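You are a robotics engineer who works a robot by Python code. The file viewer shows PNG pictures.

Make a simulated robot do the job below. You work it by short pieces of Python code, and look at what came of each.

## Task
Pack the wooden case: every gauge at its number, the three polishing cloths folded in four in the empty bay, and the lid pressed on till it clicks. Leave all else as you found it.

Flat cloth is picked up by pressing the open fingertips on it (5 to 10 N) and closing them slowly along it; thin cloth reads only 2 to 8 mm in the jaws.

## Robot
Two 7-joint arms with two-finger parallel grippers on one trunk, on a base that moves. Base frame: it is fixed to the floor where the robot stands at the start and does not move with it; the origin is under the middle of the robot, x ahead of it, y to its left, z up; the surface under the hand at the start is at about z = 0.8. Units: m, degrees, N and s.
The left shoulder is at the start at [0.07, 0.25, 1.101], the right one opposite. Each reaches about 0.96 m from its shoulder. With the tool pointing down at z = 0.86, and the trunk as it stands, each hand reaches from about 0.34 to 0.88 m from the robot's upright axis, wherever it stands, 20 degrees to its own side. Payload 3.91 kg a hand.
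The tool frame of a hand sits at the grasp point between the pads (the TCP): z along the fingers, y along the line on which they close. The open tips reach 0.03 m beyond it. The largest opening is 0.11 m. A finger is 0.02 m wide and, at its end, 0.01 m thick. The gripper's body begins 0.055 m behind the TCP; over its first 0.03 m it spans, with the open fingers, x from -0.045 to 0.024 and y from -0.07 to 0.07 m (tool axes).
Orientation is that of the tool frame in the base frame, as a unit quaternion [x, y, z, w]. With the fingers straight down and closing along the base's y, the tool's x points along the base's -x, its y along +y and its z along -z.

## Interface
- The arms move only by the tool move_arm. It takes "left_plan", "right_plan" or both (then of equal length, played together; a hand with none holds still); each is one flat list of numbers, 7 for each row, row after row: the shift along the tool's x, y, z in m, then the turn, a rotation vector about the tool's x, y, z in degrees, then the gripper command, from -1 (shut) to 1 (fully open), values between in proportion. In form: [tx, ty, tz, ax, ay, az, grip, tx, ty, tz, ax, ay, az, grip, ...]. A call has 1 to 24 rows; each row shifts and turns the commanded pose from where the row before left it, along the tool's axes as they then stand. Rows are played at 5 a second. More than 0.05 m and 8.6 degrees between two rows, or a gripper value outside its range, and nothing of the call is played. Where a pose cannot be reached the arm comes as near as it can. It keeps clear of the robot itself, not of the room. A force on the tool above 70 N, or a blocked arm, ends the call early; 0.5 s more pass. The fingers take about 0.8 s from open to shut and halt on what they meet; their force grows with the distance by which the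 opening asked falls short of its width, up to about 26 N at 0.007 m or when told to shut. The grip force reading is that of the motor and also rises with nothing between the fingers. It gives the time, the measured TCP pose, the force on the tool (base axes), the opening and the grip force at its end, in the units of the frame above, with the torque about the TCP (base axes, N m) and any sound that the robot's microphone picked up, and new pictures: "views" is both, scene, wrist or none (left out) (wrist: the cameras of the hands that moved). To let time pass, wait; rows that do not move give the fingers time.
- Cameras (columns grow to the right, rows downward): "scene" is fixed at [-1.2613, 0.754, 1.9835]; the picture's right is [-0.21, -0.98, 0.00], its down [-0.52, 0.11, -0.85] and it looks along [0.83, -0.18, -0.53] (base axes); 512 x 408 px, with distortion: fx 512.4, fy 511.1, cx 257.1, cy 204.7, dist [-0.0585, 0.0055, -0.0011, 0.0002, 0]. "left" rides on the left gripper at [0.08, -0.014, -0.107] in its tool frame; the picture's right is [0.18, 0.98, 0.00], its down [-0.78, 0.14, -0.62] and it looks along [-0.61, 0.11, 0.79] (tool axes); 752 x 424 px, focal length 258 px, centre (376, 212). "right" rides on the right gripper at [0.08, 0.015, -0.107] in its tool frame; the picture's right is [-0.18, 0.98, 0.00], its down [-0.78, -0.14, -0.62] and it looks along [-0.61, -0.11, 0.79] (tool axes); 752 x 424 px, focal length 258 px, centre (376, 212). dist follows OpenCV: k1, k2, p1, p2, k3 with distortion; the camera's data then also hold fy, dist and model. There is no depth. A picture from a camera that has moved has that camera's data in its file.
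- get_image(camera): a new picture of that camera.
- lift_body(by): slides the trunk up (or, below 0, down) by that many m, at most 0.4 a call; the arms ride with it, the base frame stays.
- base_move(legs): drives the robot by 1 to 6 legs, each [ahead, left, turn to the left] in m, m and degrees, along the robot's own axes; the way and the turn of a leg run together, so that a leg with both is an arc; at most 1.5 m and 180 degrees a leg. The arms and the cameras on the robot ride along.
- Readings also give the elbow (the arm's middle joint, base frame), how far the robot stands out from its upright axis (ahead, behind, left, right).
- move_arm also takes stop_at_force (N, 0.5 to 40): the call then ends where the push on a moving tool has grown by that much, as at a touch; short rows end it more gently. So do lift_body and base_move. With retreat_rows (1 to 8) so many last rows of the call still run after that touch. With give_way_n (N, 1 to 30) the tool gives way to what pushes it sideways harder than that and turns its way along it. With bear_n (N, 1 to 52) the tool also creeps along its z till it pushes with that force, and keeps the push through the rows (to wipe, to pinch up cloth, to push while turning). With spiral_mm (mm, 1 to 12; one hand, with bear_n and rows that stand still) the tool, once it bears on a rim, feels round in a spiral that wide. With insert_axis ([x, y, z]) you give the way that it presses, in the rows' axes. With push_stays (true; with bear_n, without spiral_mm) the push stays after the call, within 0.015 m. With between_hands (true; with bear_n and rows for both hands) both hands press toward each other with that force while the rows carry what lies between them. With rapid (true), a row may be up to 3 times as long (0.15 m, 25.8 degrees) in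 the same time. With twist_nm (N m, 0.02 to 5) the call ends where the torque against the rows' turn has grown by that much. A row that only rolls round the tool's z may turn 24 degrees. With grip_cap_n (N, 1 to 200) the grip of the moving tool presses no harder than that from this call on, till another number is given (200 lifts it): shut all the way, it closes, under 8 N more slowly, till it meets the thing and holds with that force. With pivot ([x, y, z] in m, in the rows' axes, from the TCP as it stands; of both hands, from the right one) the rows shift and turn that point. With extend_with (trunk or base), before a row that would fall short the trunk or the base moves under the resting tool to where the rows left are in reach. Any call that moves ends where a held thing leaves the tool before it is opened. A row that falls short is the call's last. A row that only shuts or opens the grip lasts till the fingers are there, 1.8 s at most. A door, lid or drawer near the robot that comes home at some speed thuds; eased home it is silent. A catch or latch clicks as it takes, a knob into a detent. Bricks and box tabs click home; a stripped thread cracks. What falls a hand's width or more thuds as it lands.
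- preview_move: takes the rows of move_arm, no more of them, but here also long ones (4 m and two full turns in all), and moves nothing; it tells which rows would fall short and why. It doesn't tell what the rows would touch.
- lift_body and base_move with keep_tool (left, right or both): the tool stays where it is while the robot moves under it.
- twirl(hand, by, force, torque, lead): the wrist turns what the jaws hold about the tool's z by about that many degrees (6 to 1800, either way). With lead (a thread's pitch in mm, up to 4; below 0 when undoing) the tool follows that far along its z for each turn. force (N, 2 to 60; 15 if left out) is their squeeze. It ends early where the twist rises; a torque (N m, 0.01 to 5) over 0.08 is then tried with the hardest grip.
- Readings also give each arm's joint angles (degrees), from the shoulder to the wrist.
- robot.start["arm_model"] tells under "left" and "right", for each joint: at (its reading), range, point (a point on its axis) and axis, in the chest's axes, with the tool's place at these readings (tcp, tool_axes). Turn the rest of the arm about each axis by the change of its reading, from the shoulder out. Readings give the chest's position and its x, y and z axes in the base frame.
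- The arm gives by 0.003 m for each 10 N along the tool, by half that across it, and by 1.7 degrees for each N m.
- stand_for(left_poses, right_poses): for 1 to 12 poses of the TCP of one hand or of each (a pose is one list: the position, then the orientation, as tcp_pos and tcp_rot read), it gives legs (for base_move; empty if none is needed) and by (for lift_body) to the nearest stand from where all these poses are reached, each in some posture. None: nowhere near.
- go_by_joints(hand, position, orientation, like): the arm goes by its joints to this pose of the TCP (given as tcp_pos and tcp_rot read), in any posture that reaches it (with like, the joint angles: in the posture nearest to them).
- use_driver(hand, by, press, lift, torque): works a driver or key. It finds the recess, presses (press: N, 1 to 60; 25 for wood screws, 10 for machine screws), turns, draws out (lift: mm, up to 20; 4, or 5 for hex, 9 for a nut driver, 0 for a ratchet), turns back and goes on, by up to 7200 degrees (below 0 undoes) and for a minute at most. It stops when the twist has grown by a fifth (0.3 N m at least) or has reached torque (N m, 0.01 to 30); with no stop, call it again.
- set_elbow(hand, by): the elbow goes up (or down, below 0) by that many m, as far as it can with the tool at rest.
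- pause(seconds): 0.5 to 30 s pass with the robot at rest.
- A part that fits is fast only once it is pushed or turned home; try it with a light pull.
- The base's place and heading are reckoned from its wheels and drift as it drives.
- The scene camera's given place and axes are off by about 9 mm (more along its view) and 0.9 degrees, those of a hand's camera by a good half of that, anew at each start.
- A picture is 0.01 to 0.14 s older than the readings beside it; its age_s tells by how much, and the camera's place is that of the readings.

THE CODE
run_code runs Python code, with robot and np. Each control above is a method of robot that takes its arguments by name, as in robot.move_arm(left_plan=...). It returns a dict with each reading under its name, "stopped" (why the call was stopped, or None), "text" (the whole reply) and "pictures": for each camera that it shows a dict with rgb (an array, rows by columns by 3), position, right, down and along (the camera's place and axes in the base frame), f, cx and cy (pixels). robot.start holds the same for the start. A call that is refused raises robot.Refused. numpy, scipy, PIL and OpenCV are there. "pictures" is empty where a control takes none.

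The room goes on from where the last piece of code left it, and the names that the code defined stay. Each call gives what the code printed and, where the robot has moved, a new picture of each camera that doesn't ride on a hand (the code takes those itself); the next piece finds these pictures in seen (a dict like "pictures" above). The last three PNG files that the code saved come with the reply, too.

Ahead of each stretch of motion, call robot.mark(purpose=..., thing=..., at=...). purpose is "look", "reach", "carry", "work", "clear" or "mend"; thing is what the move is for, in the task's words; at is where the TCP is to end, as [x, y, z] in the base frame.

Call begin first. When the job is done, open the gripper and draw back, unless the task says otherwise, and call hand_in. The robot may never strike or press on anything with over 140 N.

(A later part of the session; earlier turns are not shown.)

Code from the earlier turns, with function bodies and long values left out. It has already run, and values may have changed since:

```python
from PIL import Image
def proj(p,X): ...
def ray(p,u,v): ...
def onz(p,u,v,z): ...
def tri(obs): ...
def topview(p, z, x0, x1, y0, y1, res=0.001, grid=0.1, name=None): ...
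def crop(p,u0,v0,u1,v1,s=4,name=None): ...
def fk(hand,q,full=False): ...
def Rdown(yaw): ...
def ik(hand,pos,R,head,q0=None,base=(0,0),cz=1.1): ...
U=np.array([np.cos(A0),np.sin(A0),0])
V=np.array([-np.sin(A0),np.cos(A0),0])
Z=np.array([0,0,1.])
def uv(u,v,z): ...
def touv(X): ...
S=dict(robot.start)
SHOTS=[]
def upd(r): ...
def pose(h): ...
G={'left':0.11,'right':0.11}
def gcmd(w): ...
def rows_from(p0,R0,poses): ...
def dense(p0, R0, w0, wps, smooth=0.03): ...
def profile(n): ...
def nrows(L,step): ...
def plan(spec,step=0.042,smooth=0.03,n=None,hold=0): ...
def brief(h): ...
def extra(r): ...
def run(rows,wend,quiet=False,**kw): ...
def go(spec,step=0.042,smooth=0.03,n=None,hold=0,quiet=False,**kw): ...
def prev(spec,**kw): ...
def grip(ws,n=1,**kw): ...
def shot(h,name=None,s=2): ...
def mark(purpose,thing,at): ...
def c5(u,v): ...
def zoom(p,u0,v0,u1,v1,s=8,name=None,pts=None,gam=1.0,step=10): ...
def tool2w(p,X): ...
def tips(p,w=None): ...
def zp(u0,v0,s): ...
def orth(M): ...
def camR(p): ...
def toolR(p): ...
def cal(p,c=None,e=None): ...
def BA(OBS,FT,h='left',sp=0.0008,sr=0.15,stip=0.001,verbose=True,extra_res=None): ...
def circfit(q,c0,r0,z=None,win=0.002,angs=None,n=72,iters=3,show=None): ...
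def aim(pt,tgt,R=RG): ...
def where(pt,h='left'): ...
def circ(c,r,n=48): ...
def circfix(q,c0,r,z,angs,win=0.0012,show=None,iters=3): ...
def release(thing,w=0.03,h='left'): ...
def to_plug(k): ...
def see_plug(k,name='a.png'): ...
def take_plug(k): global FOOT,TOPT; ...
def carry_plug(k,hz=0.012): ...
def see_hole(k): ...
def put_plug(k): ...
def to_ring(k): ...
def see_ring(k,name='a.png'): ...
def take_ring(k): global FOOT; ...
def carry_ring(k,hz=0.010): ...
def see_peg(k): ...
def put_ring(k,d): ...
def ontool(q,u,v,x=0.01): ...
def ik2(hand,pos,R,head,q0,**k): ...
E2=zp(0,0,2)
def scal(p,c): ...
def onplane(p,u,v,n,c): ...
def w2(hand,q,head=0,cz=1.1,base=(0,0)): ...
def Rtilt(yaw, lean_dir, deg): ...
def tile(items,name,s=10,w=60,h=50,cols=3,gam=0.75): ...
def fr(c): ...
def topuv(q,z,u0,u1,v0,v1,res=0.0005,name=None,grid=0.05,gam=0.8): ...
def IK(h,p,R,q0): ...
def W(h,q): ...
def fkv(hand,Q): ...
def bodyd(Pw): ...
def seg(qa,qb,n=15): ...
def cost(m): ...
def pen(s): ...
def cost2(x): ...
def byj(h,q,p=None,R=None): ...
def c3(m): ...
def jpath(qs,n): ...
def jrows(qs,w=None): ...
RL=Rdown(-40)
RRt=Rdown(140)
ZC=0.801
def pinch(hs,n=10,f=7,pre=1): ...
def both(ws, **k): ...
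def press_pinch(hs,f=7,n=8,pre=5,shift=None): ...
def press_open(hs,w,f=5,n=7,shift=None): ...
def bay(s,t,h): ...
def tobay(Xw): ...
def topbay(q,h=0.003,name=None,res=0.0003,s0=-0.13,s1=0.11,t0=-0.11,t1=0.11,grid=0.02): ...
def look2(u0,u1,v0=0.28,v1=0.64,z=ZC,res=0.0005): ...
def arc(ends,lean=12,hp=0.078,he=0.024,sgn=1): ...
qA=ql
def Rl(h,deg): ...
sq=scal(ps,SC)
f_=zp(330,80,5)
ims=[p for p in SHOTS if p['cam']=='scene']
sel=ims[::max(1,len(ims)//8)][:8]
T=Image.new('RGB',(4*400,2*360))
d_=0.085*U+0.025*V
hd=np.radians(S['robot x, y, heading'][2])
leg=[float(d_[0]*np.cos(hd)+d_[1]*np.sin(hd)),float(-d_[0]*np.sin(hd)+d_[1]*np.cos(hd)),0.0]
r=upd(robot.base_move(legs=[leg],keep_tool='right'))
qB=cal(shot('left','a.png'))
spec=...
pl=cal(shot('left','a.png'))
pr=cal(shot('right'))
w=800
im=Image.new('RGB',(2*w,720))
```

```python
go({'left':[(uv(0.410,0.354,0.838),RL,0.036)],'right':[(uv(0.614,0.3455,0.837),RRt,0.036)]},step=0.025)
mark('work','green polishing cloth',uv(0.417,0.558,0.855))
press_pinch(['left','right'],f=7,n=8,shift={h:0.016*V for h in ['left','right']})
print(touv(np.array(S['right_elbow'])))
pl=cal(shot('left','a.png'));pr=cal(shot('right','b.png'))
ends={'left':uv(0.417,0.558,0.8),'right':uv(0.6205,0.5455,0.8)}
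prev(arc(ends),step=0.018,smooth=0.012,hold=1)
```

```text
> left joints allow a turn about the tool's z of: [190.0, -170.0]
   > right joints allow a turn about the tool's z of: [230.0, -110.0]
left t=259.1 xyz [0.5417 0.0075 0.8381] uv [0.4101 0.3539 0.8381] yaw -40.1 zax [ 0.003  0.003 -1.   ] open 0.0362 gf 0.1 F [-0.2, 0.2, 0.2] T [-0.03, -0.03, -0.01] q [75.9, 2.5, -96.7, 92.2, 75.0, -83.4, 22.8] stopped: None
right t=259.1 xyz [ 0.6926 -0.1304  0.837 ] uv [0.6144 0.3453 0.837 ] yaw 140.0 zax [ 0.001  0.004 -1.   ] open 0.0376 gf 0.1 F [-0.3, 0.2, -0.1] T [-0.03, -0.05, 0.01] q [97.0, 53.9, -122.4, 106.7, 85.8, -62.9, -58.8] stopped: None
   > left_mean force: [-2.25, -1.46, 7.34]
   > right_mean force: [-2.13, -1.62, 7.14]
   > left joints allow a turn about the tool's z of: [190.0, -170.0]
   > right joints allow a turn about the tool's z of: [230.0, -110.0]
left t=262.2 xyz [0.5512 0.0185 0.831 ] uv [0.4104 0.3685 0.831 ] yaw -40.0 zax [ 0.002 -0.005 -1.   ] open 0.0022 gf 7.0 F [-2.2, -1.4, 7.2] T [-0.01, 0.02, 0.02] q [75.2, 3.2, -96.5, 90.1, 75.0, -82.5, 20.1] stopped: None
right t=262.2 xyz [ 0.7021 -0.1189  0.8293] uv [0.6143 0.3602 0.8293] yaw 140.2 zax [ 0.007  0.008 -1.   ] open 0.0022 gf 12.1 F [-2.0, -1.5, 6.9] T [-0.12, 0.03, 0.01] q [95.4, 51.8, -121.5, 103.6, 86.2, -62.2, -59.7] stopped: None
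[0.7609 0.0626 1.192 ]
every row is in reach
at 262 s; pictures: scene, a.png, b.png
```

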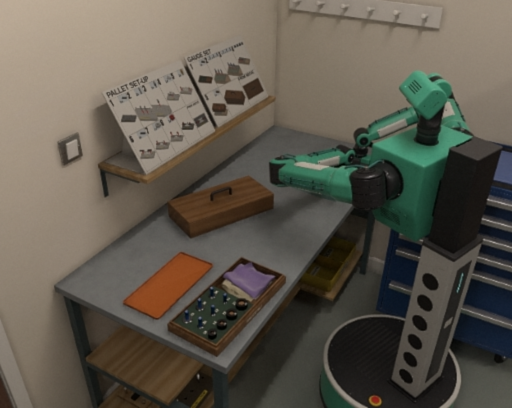

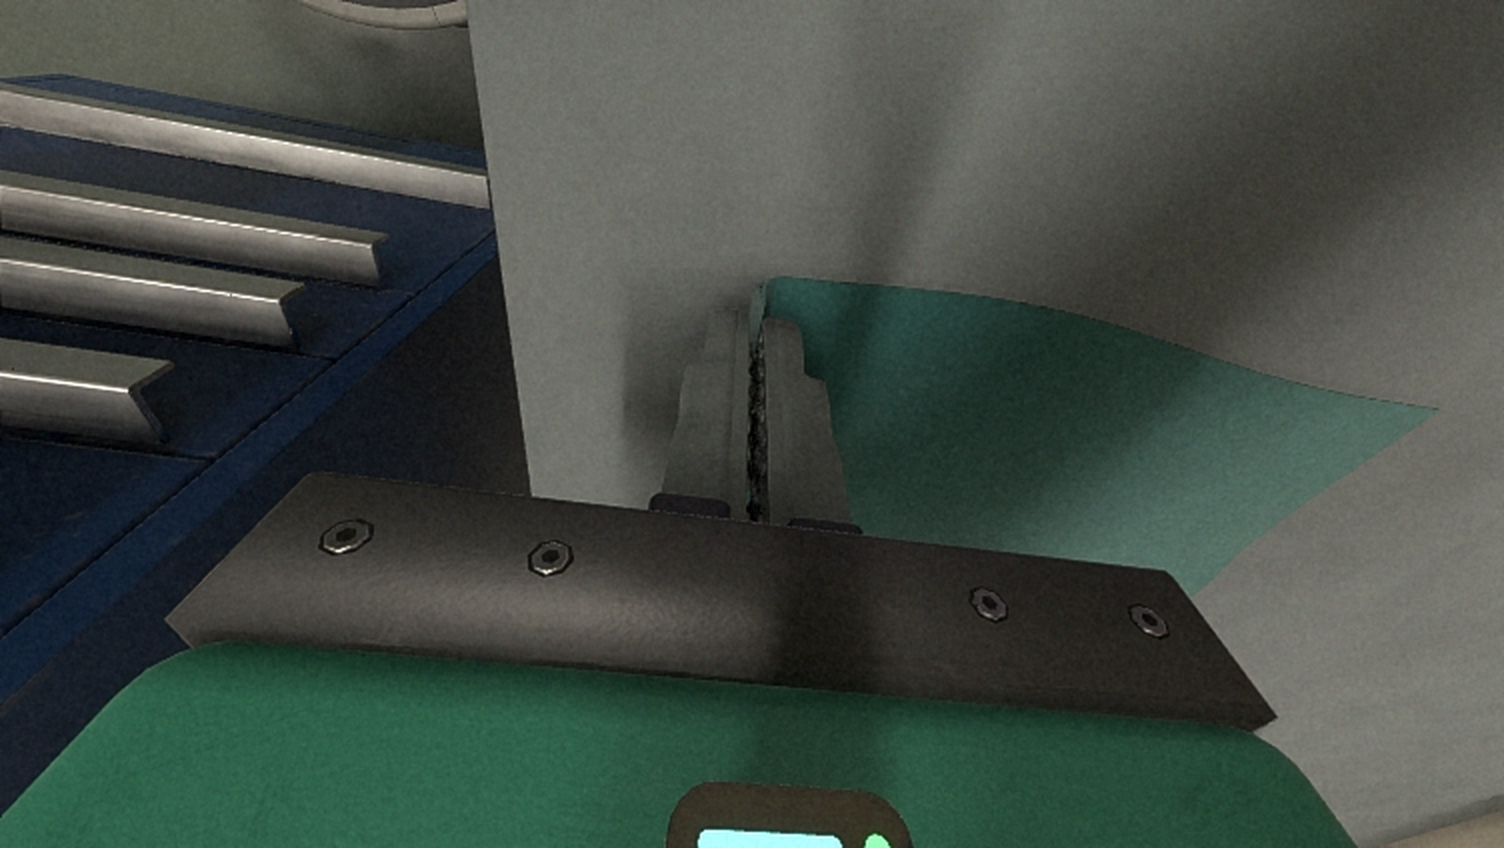

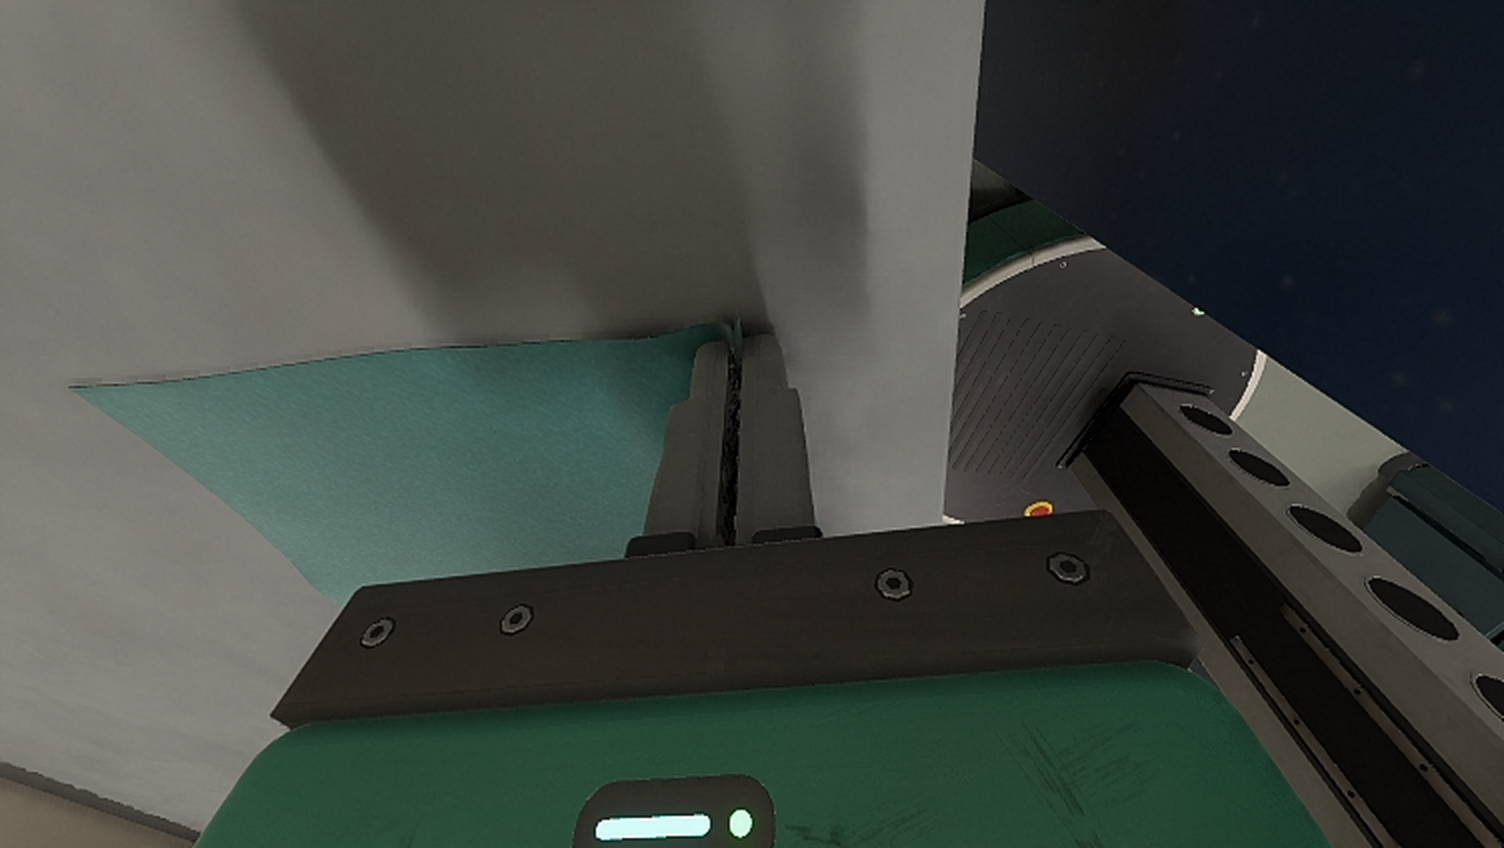

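```python
go(arc(ends),step=0.018,smooth=0.012,hold=1)
pl,pr=look2(0.31,0.71,0.36,0.66)
```

```text
> left joints allow a turn about the tool's z of: [150.0, -190.0]
   > right joints allow a turn about the tool's z of: [260.0, -80.0]
left t=265.8 xyz [0.6834 0.166  0.8527] uv [0.4168 0.5664 0.8527] yaw -40.2 zax [-0.135 -0.154 -0.979] open 0.0022 gf 6.9 F [0.3, 0.0, 0.1] T [-0.04, 0.01, 0.0] q [76.8, 1.4, -87.2, 52.5, 89.0, -87.5, -18.1] stopped: None
right t=265.8 xyz [0.8317 0.0244 0.8486] uv [0.6214 0.5533 0.8486] yaw 139.6 zax [-0.139 -0.159 -0.977] open 0.0022 gf 11.9 F [-0.3, -0.2, -0.2] T [0.03, -0.02, 0.01] q [88.7, 21.0, -114.3, 51.2, 106.6, -82.0, -83.7] stopped: None
at 266 s; pictures: scene, a.png, b.png, c.png
```

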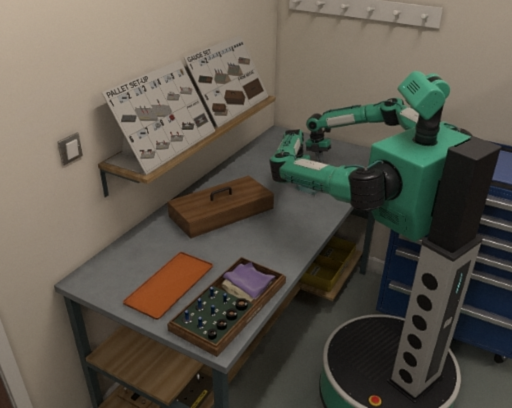

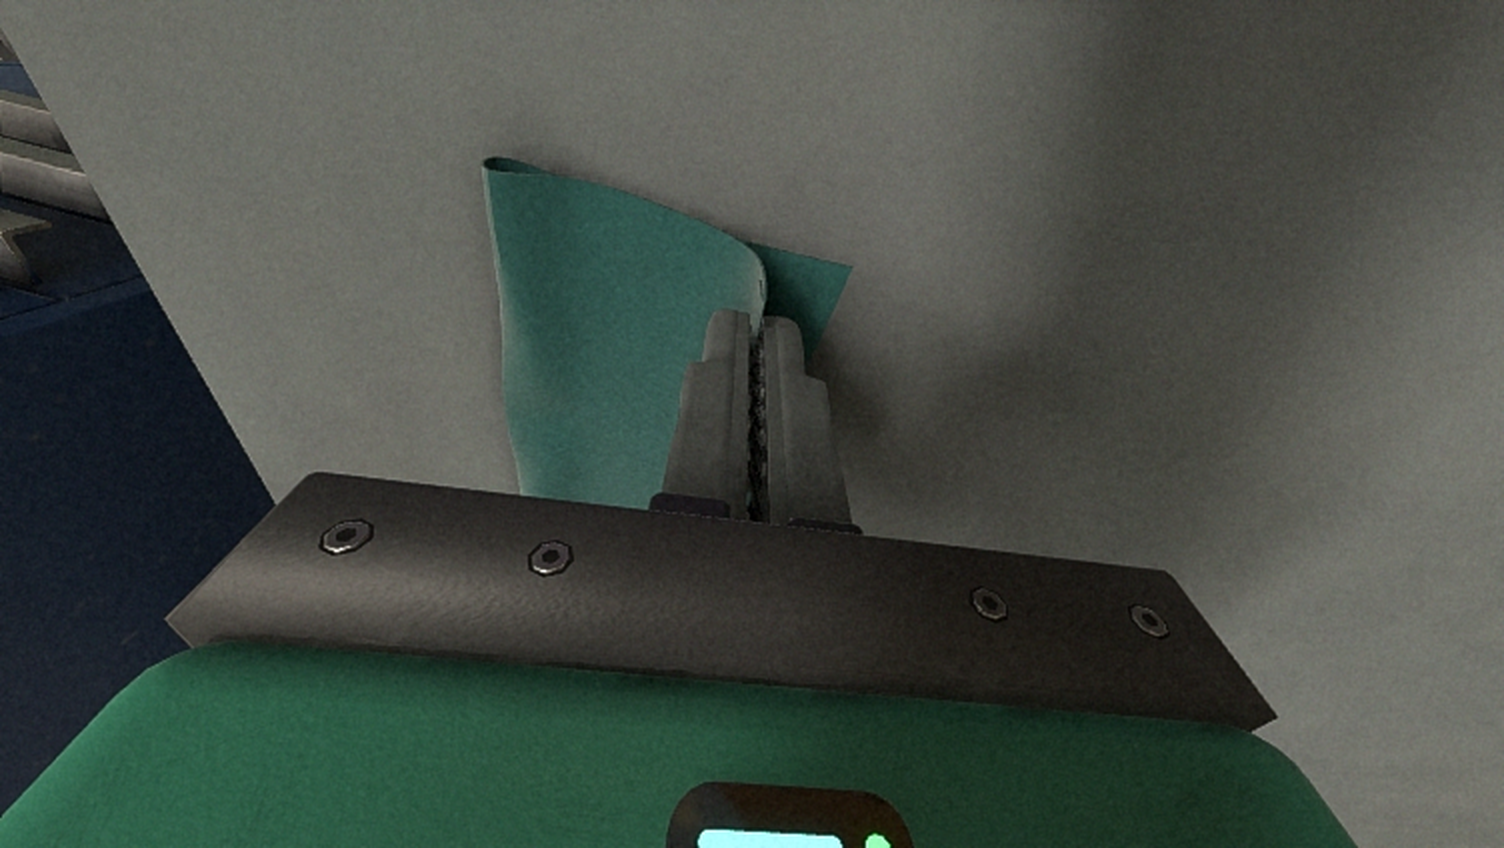

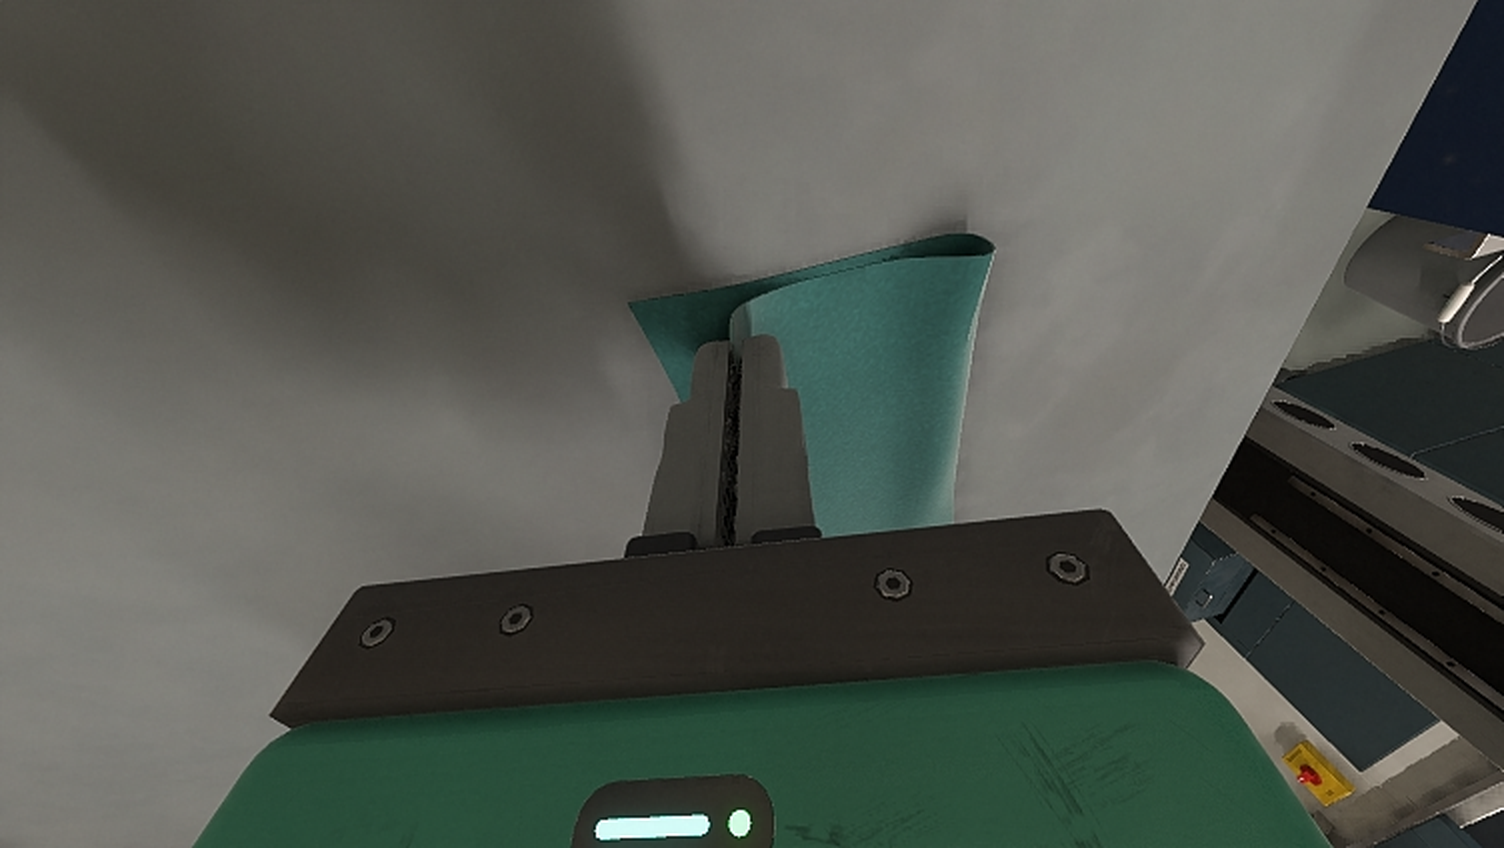

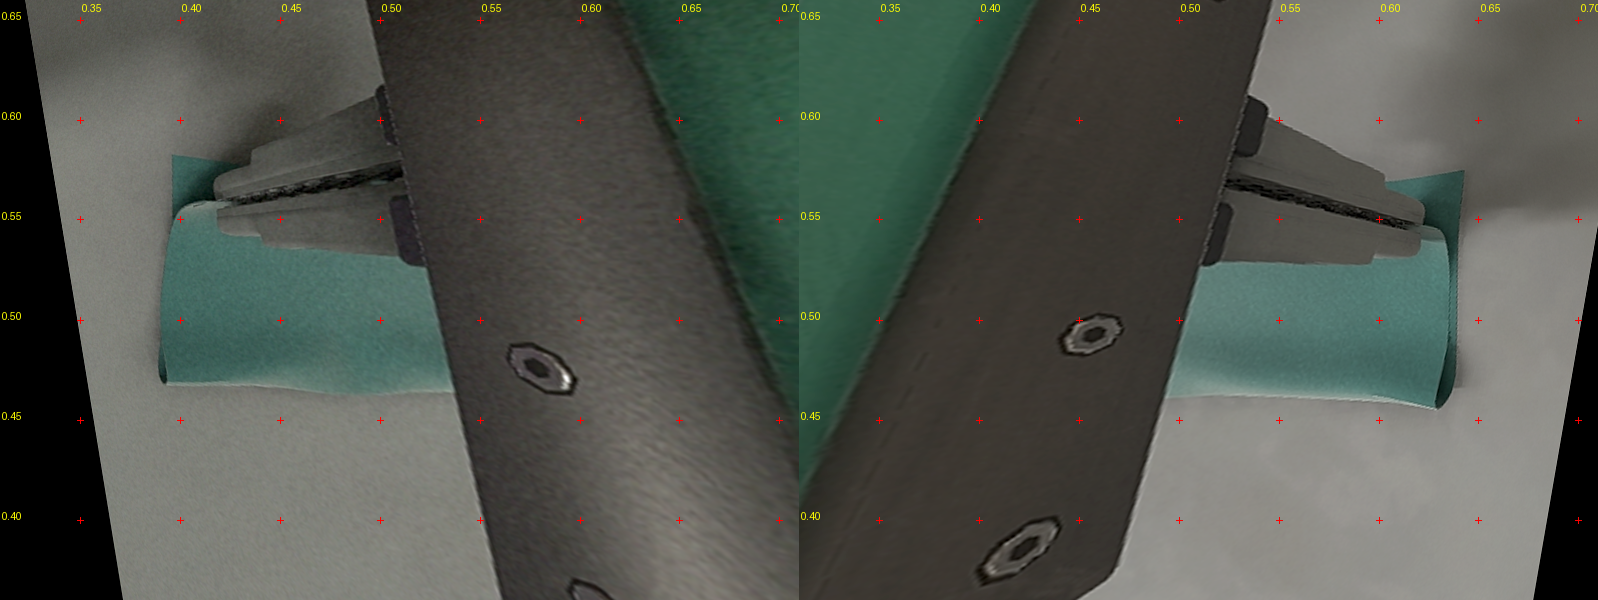

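```python
mark('clear','green polishing cloth',uv(0.41,0.53,0.90))
Pl,Rl_=pose('left');Pr,Rr_=pose('right')
go({'left':[(Pl-0.003*V,Rl_,0.036)],'right':[(Pr,Rr_,0.036)]},n=3,quiet=True)
mark('reach','green polishing cloth',uv(0.411,0.525,0.835))
R51=Rdown(48)
go({'left':[(Pl+0.045*Z+0.004*V,Rdown(-35),0.04),(uv(0.411,0.535,0.90),Rdown(10),0.046),(uv(0.411,0.525,0.878),R51,0.046)],
    'right':[(Pr+0.05*Z+0.008*V,RRt,0.04),(uv(0.66,0.45,0.97),RRt,0.05)]},smooth=0.02)
ql=cal(shot('left','a.png'))
topuv(ql,ZC,0.33,0.68,0.42,0.64,0.0003,'b.png')
qr=cal(shot('right'))
topuv(qr,ZC,0.35,0.7,0.40,0.66,0.0005,'c.png')
```

```text
> left joints allow a turn about the tool's z of: [250.0, -90.0]
   > right joints allow a turn about the tool's z of: [250.0, -100.0]
left t=270.4 xyz [0.6516 0.1377 0.8779] uv [0.4106 0.5243 0.8779] yaw 47.9 zax [ 0.003 -0.003 -1.   ] open 0.0456 gf 0.1 F [-0.2, 0.3, 0.3] T [-0.06, -0.02, 0.0] q [78.2, 6.2, -88.2, 72.5, 78.4, -86.6, 85.8] stopped: None
right t=270.4 xyz [ 0.7949 -0.0794  0.9695] uv [0.66   0.4501 0.9695] yaw 140.2 zax [ 0.002 -0.001 -1.   ] open 0.0482 gf 0.1 F [0.0, 0.0, -0.1] T [-0.01, 0.0, 0.01] q [105.3, 46.0, -115.0, 87.9, 101.0, -76.5, -73.3] stopped: None
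at 270 s; pictures: scene, a.png, b.png, c.png
```

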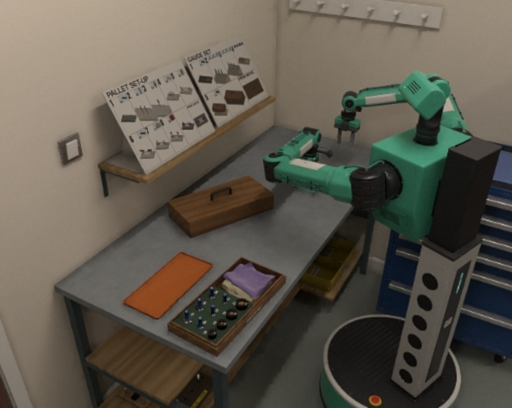

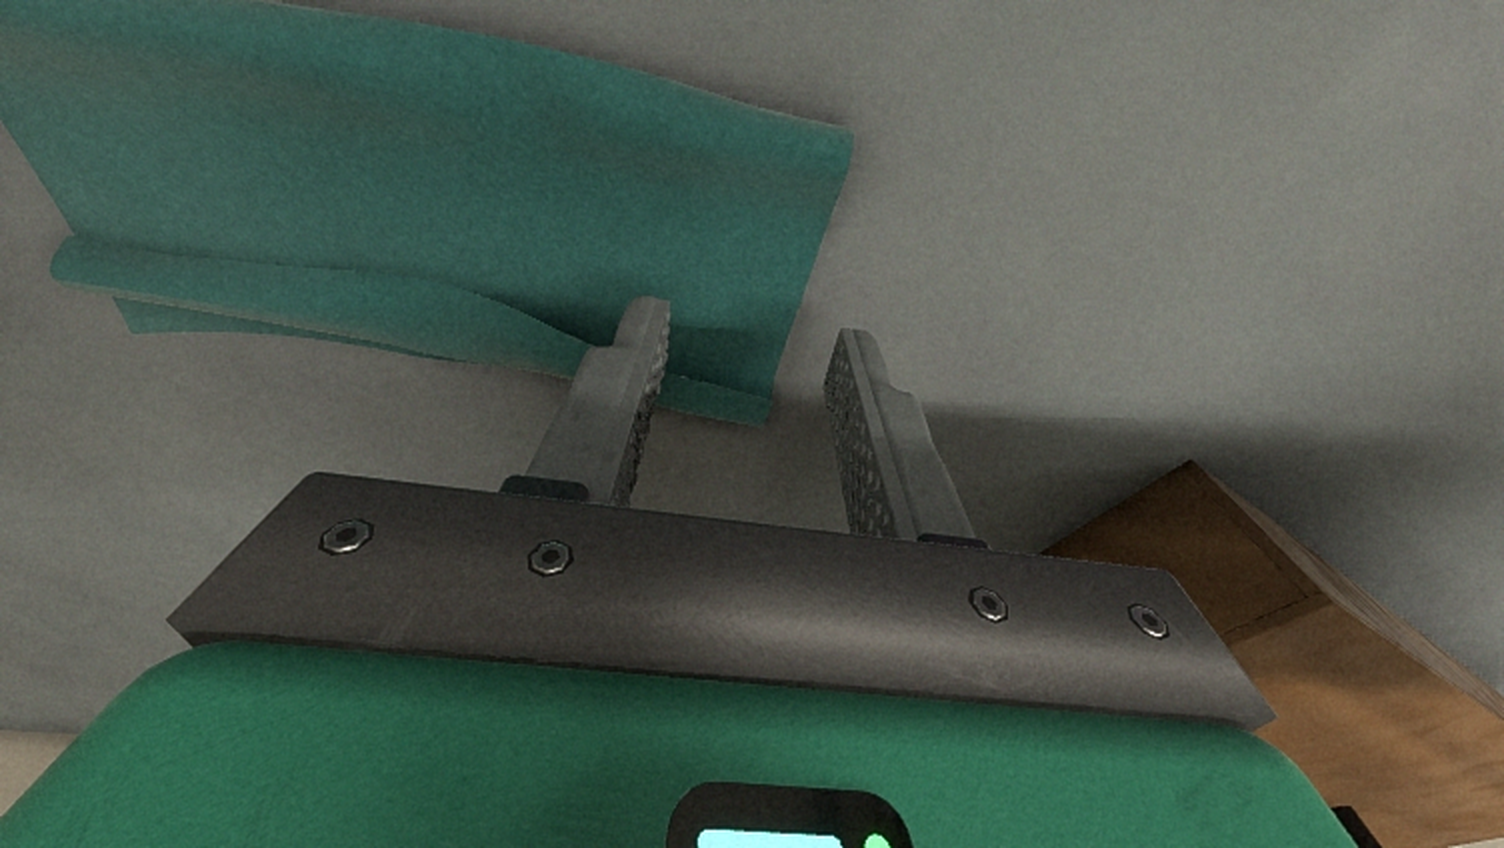

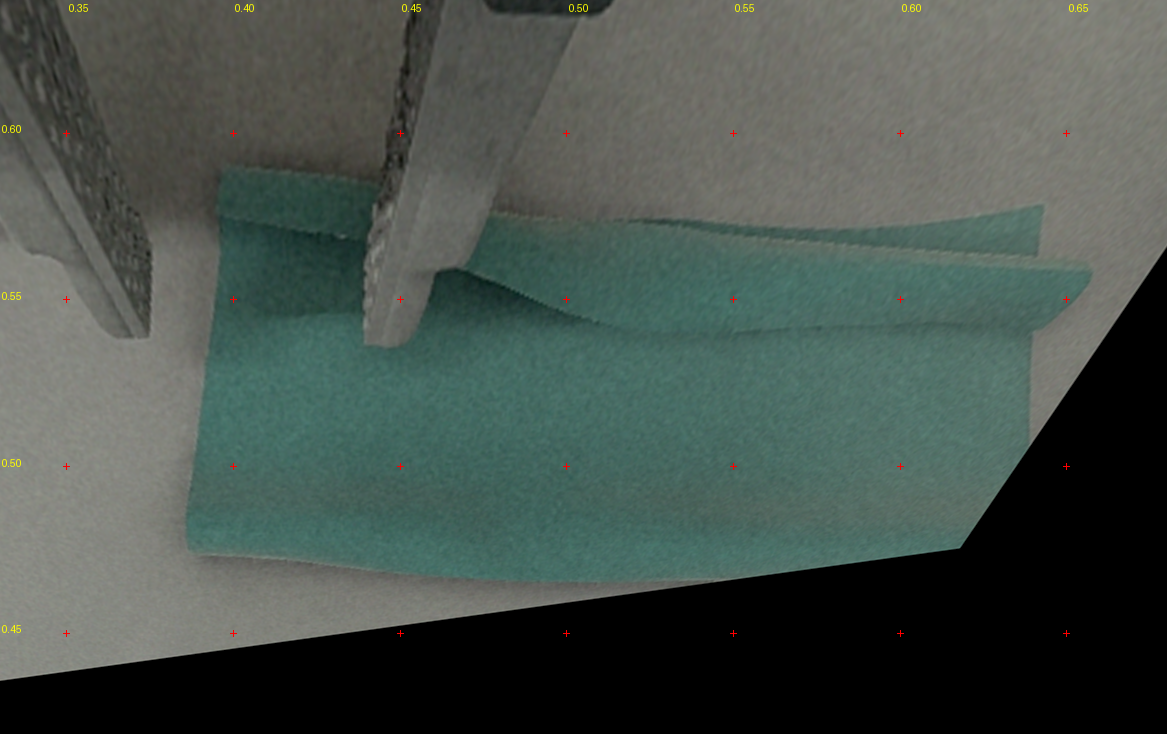

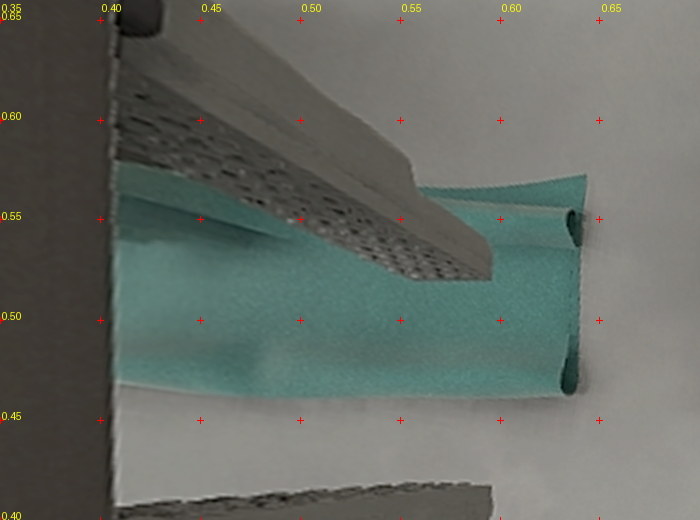

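```python
spec={'left':[(uv(0.44,0.512,0.865),R51,0.07),(uv(0.452,0.518,0.840),R51,0.08),(uv(0.452,0.555,0.839),R51,0.08),(uv(0.452,0.588,0.839),R51,0.08),(uv(0.448,0.594,0.872),R51,0.07),(uv(0.411,0.527,0.878),R51,0.046)],
      'right':[(uv(0.61,0.50,0.87),RRt,0.012),(uv(0.607,0.512,0.838),RRt,0.012)]}
s1={'left':spec['left'][:2],'right':spec['right']}
s2={'left':spec['left'][2:5],'right':[(uv(0.607,0.545,0.837),RRt,0.012),(uv(0.607,0.576,0.837),RRt,0.012),(uv(0.607,0.584,0.87),RRt,0.012)]}
prev({h:s1[h]+s2[h] for h in s1},step=0.03,smooth=0.008)
mark('mend','green polishing cloth',uv(0.452,0.588,0.839))
go(s1,step=0.03,smooth=0.012)
go(s2,step=0.012,smooth=0.006)
ql=cal(shot('left','a.png'))
topuv(ql,ZC,0.33,0.68,0.42,0.64,0.0003,'b.png')
qr=cal(shot('right','c.png'))
```

```text
every row is in reach
   > left joints allow a turn about the tool's z of: [250.0, -90.0]
   > right joints allow a turn about the tool's z of: [250.0, -100.0]
left t=272.5 xyz [0.6798 0.1058 0.8402] uv [0.4528 0.518  0.8402] yaw 48.0 zax [-0.001 -0.003 -1.   ] open 0.0788 gf 0.1 F [-0.4, 0.5, 0.2] T [-0.08, -0.04, -0.01] q [75.3, -1.2, -89.1, 61.9, 76.3, -84.0, 83.1] stopped: None
right t=272.5 xyz [0.7946 0.0013 0.8381] uv [0.6079 0.5118 0.8381] yaw 139.8 zax [-0.004 -0.001 -1.   ] open 0.0124 gf 0.0 F [0.0, 0.0, 0.0] T [0.0, -0.01, 0.01] q [91.8, 32.7, -116.2, 75.2, 98.3, -66.1, -70.9] stopped: None
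   > left joints allow a turn about the tool's z of: [240.0, -100.0]
   > right joints allow a turn about the tool's z of: [260.0, -90.0]
left t=275.1 xyz [0.7255 0.1671 0.8727] uv [0.4484 0.5943 0.8727] yaw 47.9 zax [ 0.003  0.003 -1.   ] open 0.0696 gf 0.0 F [0.2, 0.1, 0.0] T [-0.01, 0.01, -0.01] q [78.6, -3.1, -86.8, 48.4, 78.6, -85.0, 71.0] stopped: None
right t=275.1 xyz [0.8404 0.0576 0.8701] uv [0.6068 0.5843 0.8701] yaw 139.8 zax [ 0.003 -0.003 -1.   ] open 0.0124 gf 0.0 F [0.0, 0.3, -0.2] T [-0.05, -0.01, 0.0] q [90.6, 23.2, -112.2, 57.7, 102.1, -71.8, -78.7] stopped: None
at 275 s; pictures: scene, a.png, b.png, c.png
```

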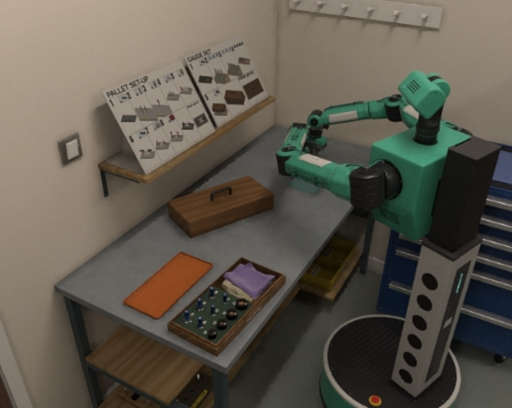

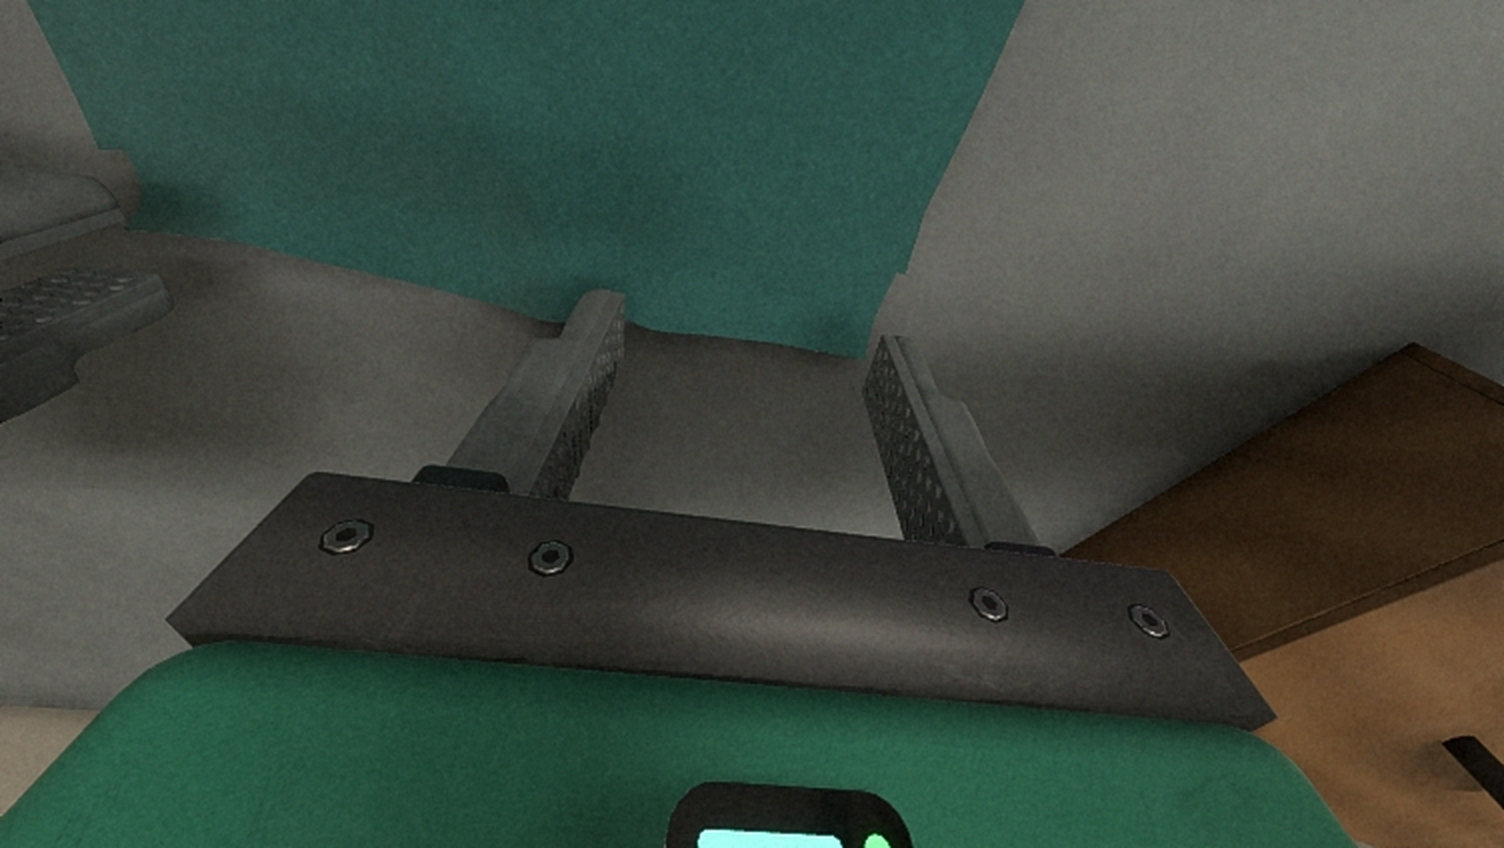

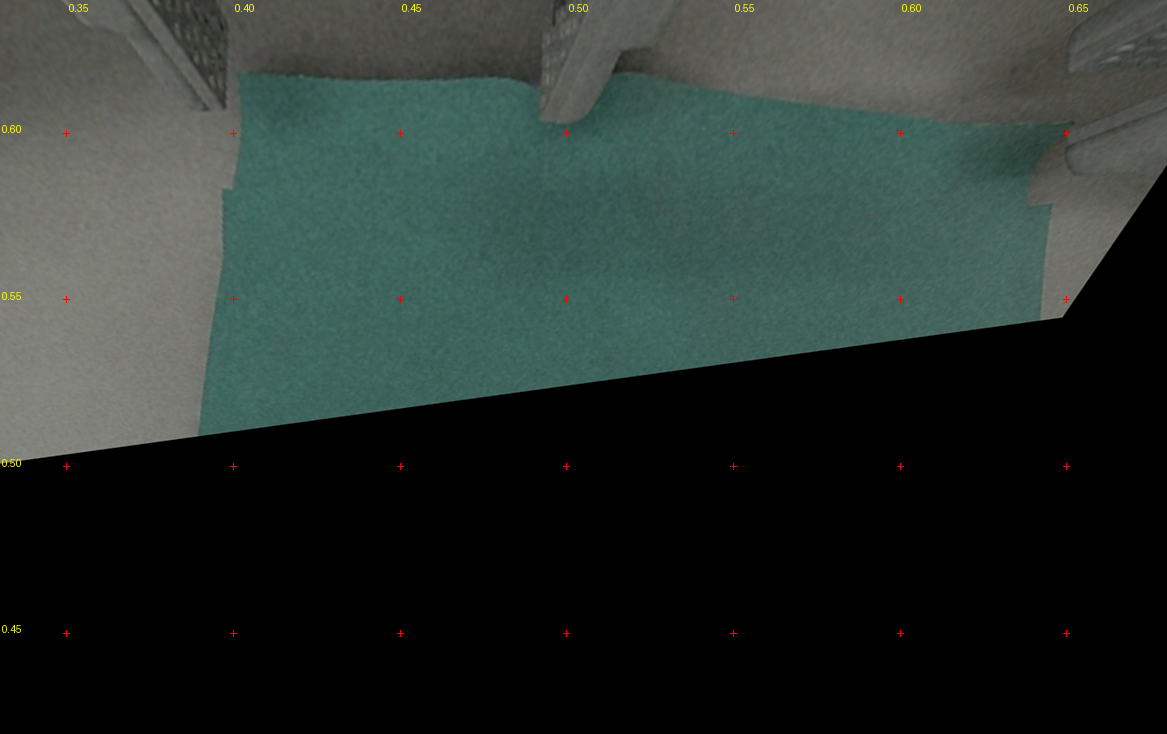

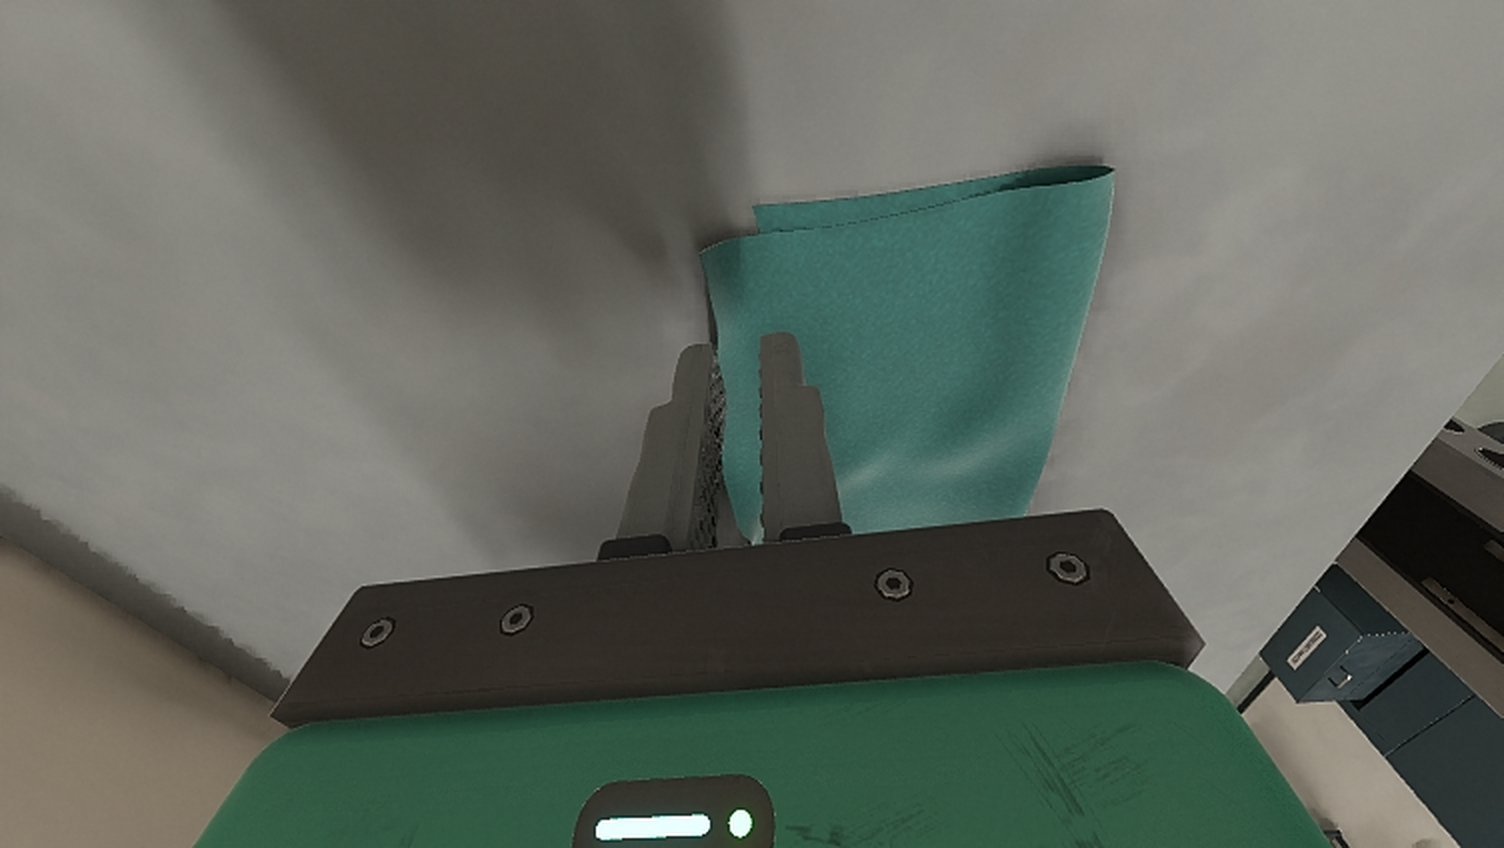

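```python
tR_=touv(onz(qr,*E2(700,252),0.803));bR_=touv(onz(qr,*E2(753,205),0.801));sR_=touv(onz(qr,*E2(1114,172),0.806))
tL_=touv(onz(ql,*E2(863,357),0.803));bL_=touv(onz(ql,*E2(907,272),0.801))
print(tR_,bR_,sR_,tL_,bL_)
def press_drag(shift,f=3,pre=5,n=5):
    rows={}
    for h in shift:
        R=pose(h)[1];sh=R.T@shift[h]/n
        rows[h]=np.array([np.r_[np.zeros(6),gcmd(G[h])]]*pre+[np.r_[sh,np.zeros(3),gcmd(G[h])]]*n+[np.r_[np.zeros(6),gcmd(G[h])]])
    return run(rows,{h:G[h] for h in shift},bear_n=f)
mark('mend','green polishing cloth',uv(0.45,0.506,0.834))
go({'left':[(uv(0.452,0.545,0.86),R51,0.08),(uv(0.452,0.538,0.837),R51,0.08)],'right':[(uv(0.607,0.537,0.858),RRt,0.012),(uv(0.607,0.53,0.8355),RRt,0.012)]},step=0.025,smooth=0.012,quiet=True)
press_drag({'left':-0.002*U-0.032*V,'right':0.008*U-0.017*V},f=3)
Pl=pose('left')[0];Pr=pose('right')[0]
mark('reach','green polishing cloth',uv(0.411,0.525,0.835))
go({'left':[(Pl+0.03*Z,R51,0.08),(uv(0.411,0.527,0.878),R51,0.046)],'right':[(Pr+0.05*Z,RRt,0.012),(uv(0.66,0.45,0.97),RRt,0.03)]},smooth=0.015)
ql=cal(shot('left','a.png'))
topuv(ql,ZC,0.33,0.68,0.42,0.64,0.0003,'b.png')
qr=cal(shot('right'))
topuv(qr,ZC,0.35,0.7,0.40,0.66,0.0005,'c.png')
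```

```text
[0.631  0.5949 0.803 ] [0.642  0.5751 0.801 ] [0.634 0.468 0.806] [0.4027 0.6162 0.803 ] [0.3961 0.5826 0.801 ]
   > left joints allow a turn about the tool's z of: [250.0, -90.0]
   > right joints allow a turn about the tool's z of: [250.0, -100.0]
left t=279.1 xyz [0.6694 0.0985 0.8316] uv [0.4495 0.5057 0.8316] yaw 47.9 zax [ 0.     0.004 -1.   ] open 0.0794 gf 0.0 F [2.0, 0.5, 2.8] T [-0.01, 0.01, -0.02] q [74.7, -0.7, -90.0, 64.3, 75.7, -83.5, 85.2] stopped: None
right t=279.1 xyz [ 0.8005 -0.0016  0.8292] uv [0.6142 0.5133 0.8292] yaw 140.5 zax [ 0.003  0.001 -1.   ] open 0.0122 gf 0.0 F [-0.4, 2.2, 3.1] T [-0.01, 0.04, 0.01] q [90.4, 32.8, -115.2, 73.8, 97.3, -65.9, -72.4] stopped: None
   > left joints allow a turn about the tool's z of: [250.0, -90.0]
   > right joints allow a turn about the tool's z of: [250.0, -100.0]
left t=280.8 xyz [0.6534 0.1391 0.8763] uv [0.4111 0.5266 0.8763] yaw 48.3 zax [-0.004 -0.002 -1.   ] open 0.0462 gf 0.1 F [0.1, 0.1, 0.0] T [-0.03, 0.01, 0.0] q [77.5, 5.9, -87.3, 71.6, 77.7, -87.3, 85.5] stopped: None
right t=280.8 xyz [ 0.7951 -0.0803  0.9685] uv [0.6607 0.4496 0.9685] yaw 139.8 zax [ 0.001  0.004 -1.   ] open 0.0304 gf 0.1 F [-0.3, 0.2, 0.2] T [-0.03, -0.05, 0.02] q [103.9, 46.6, -113.1, 88.0, 100.0, -77.2, -72.9] stopped: None
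at 281 s; pictures: scene, a.png, b.png, c.png
```

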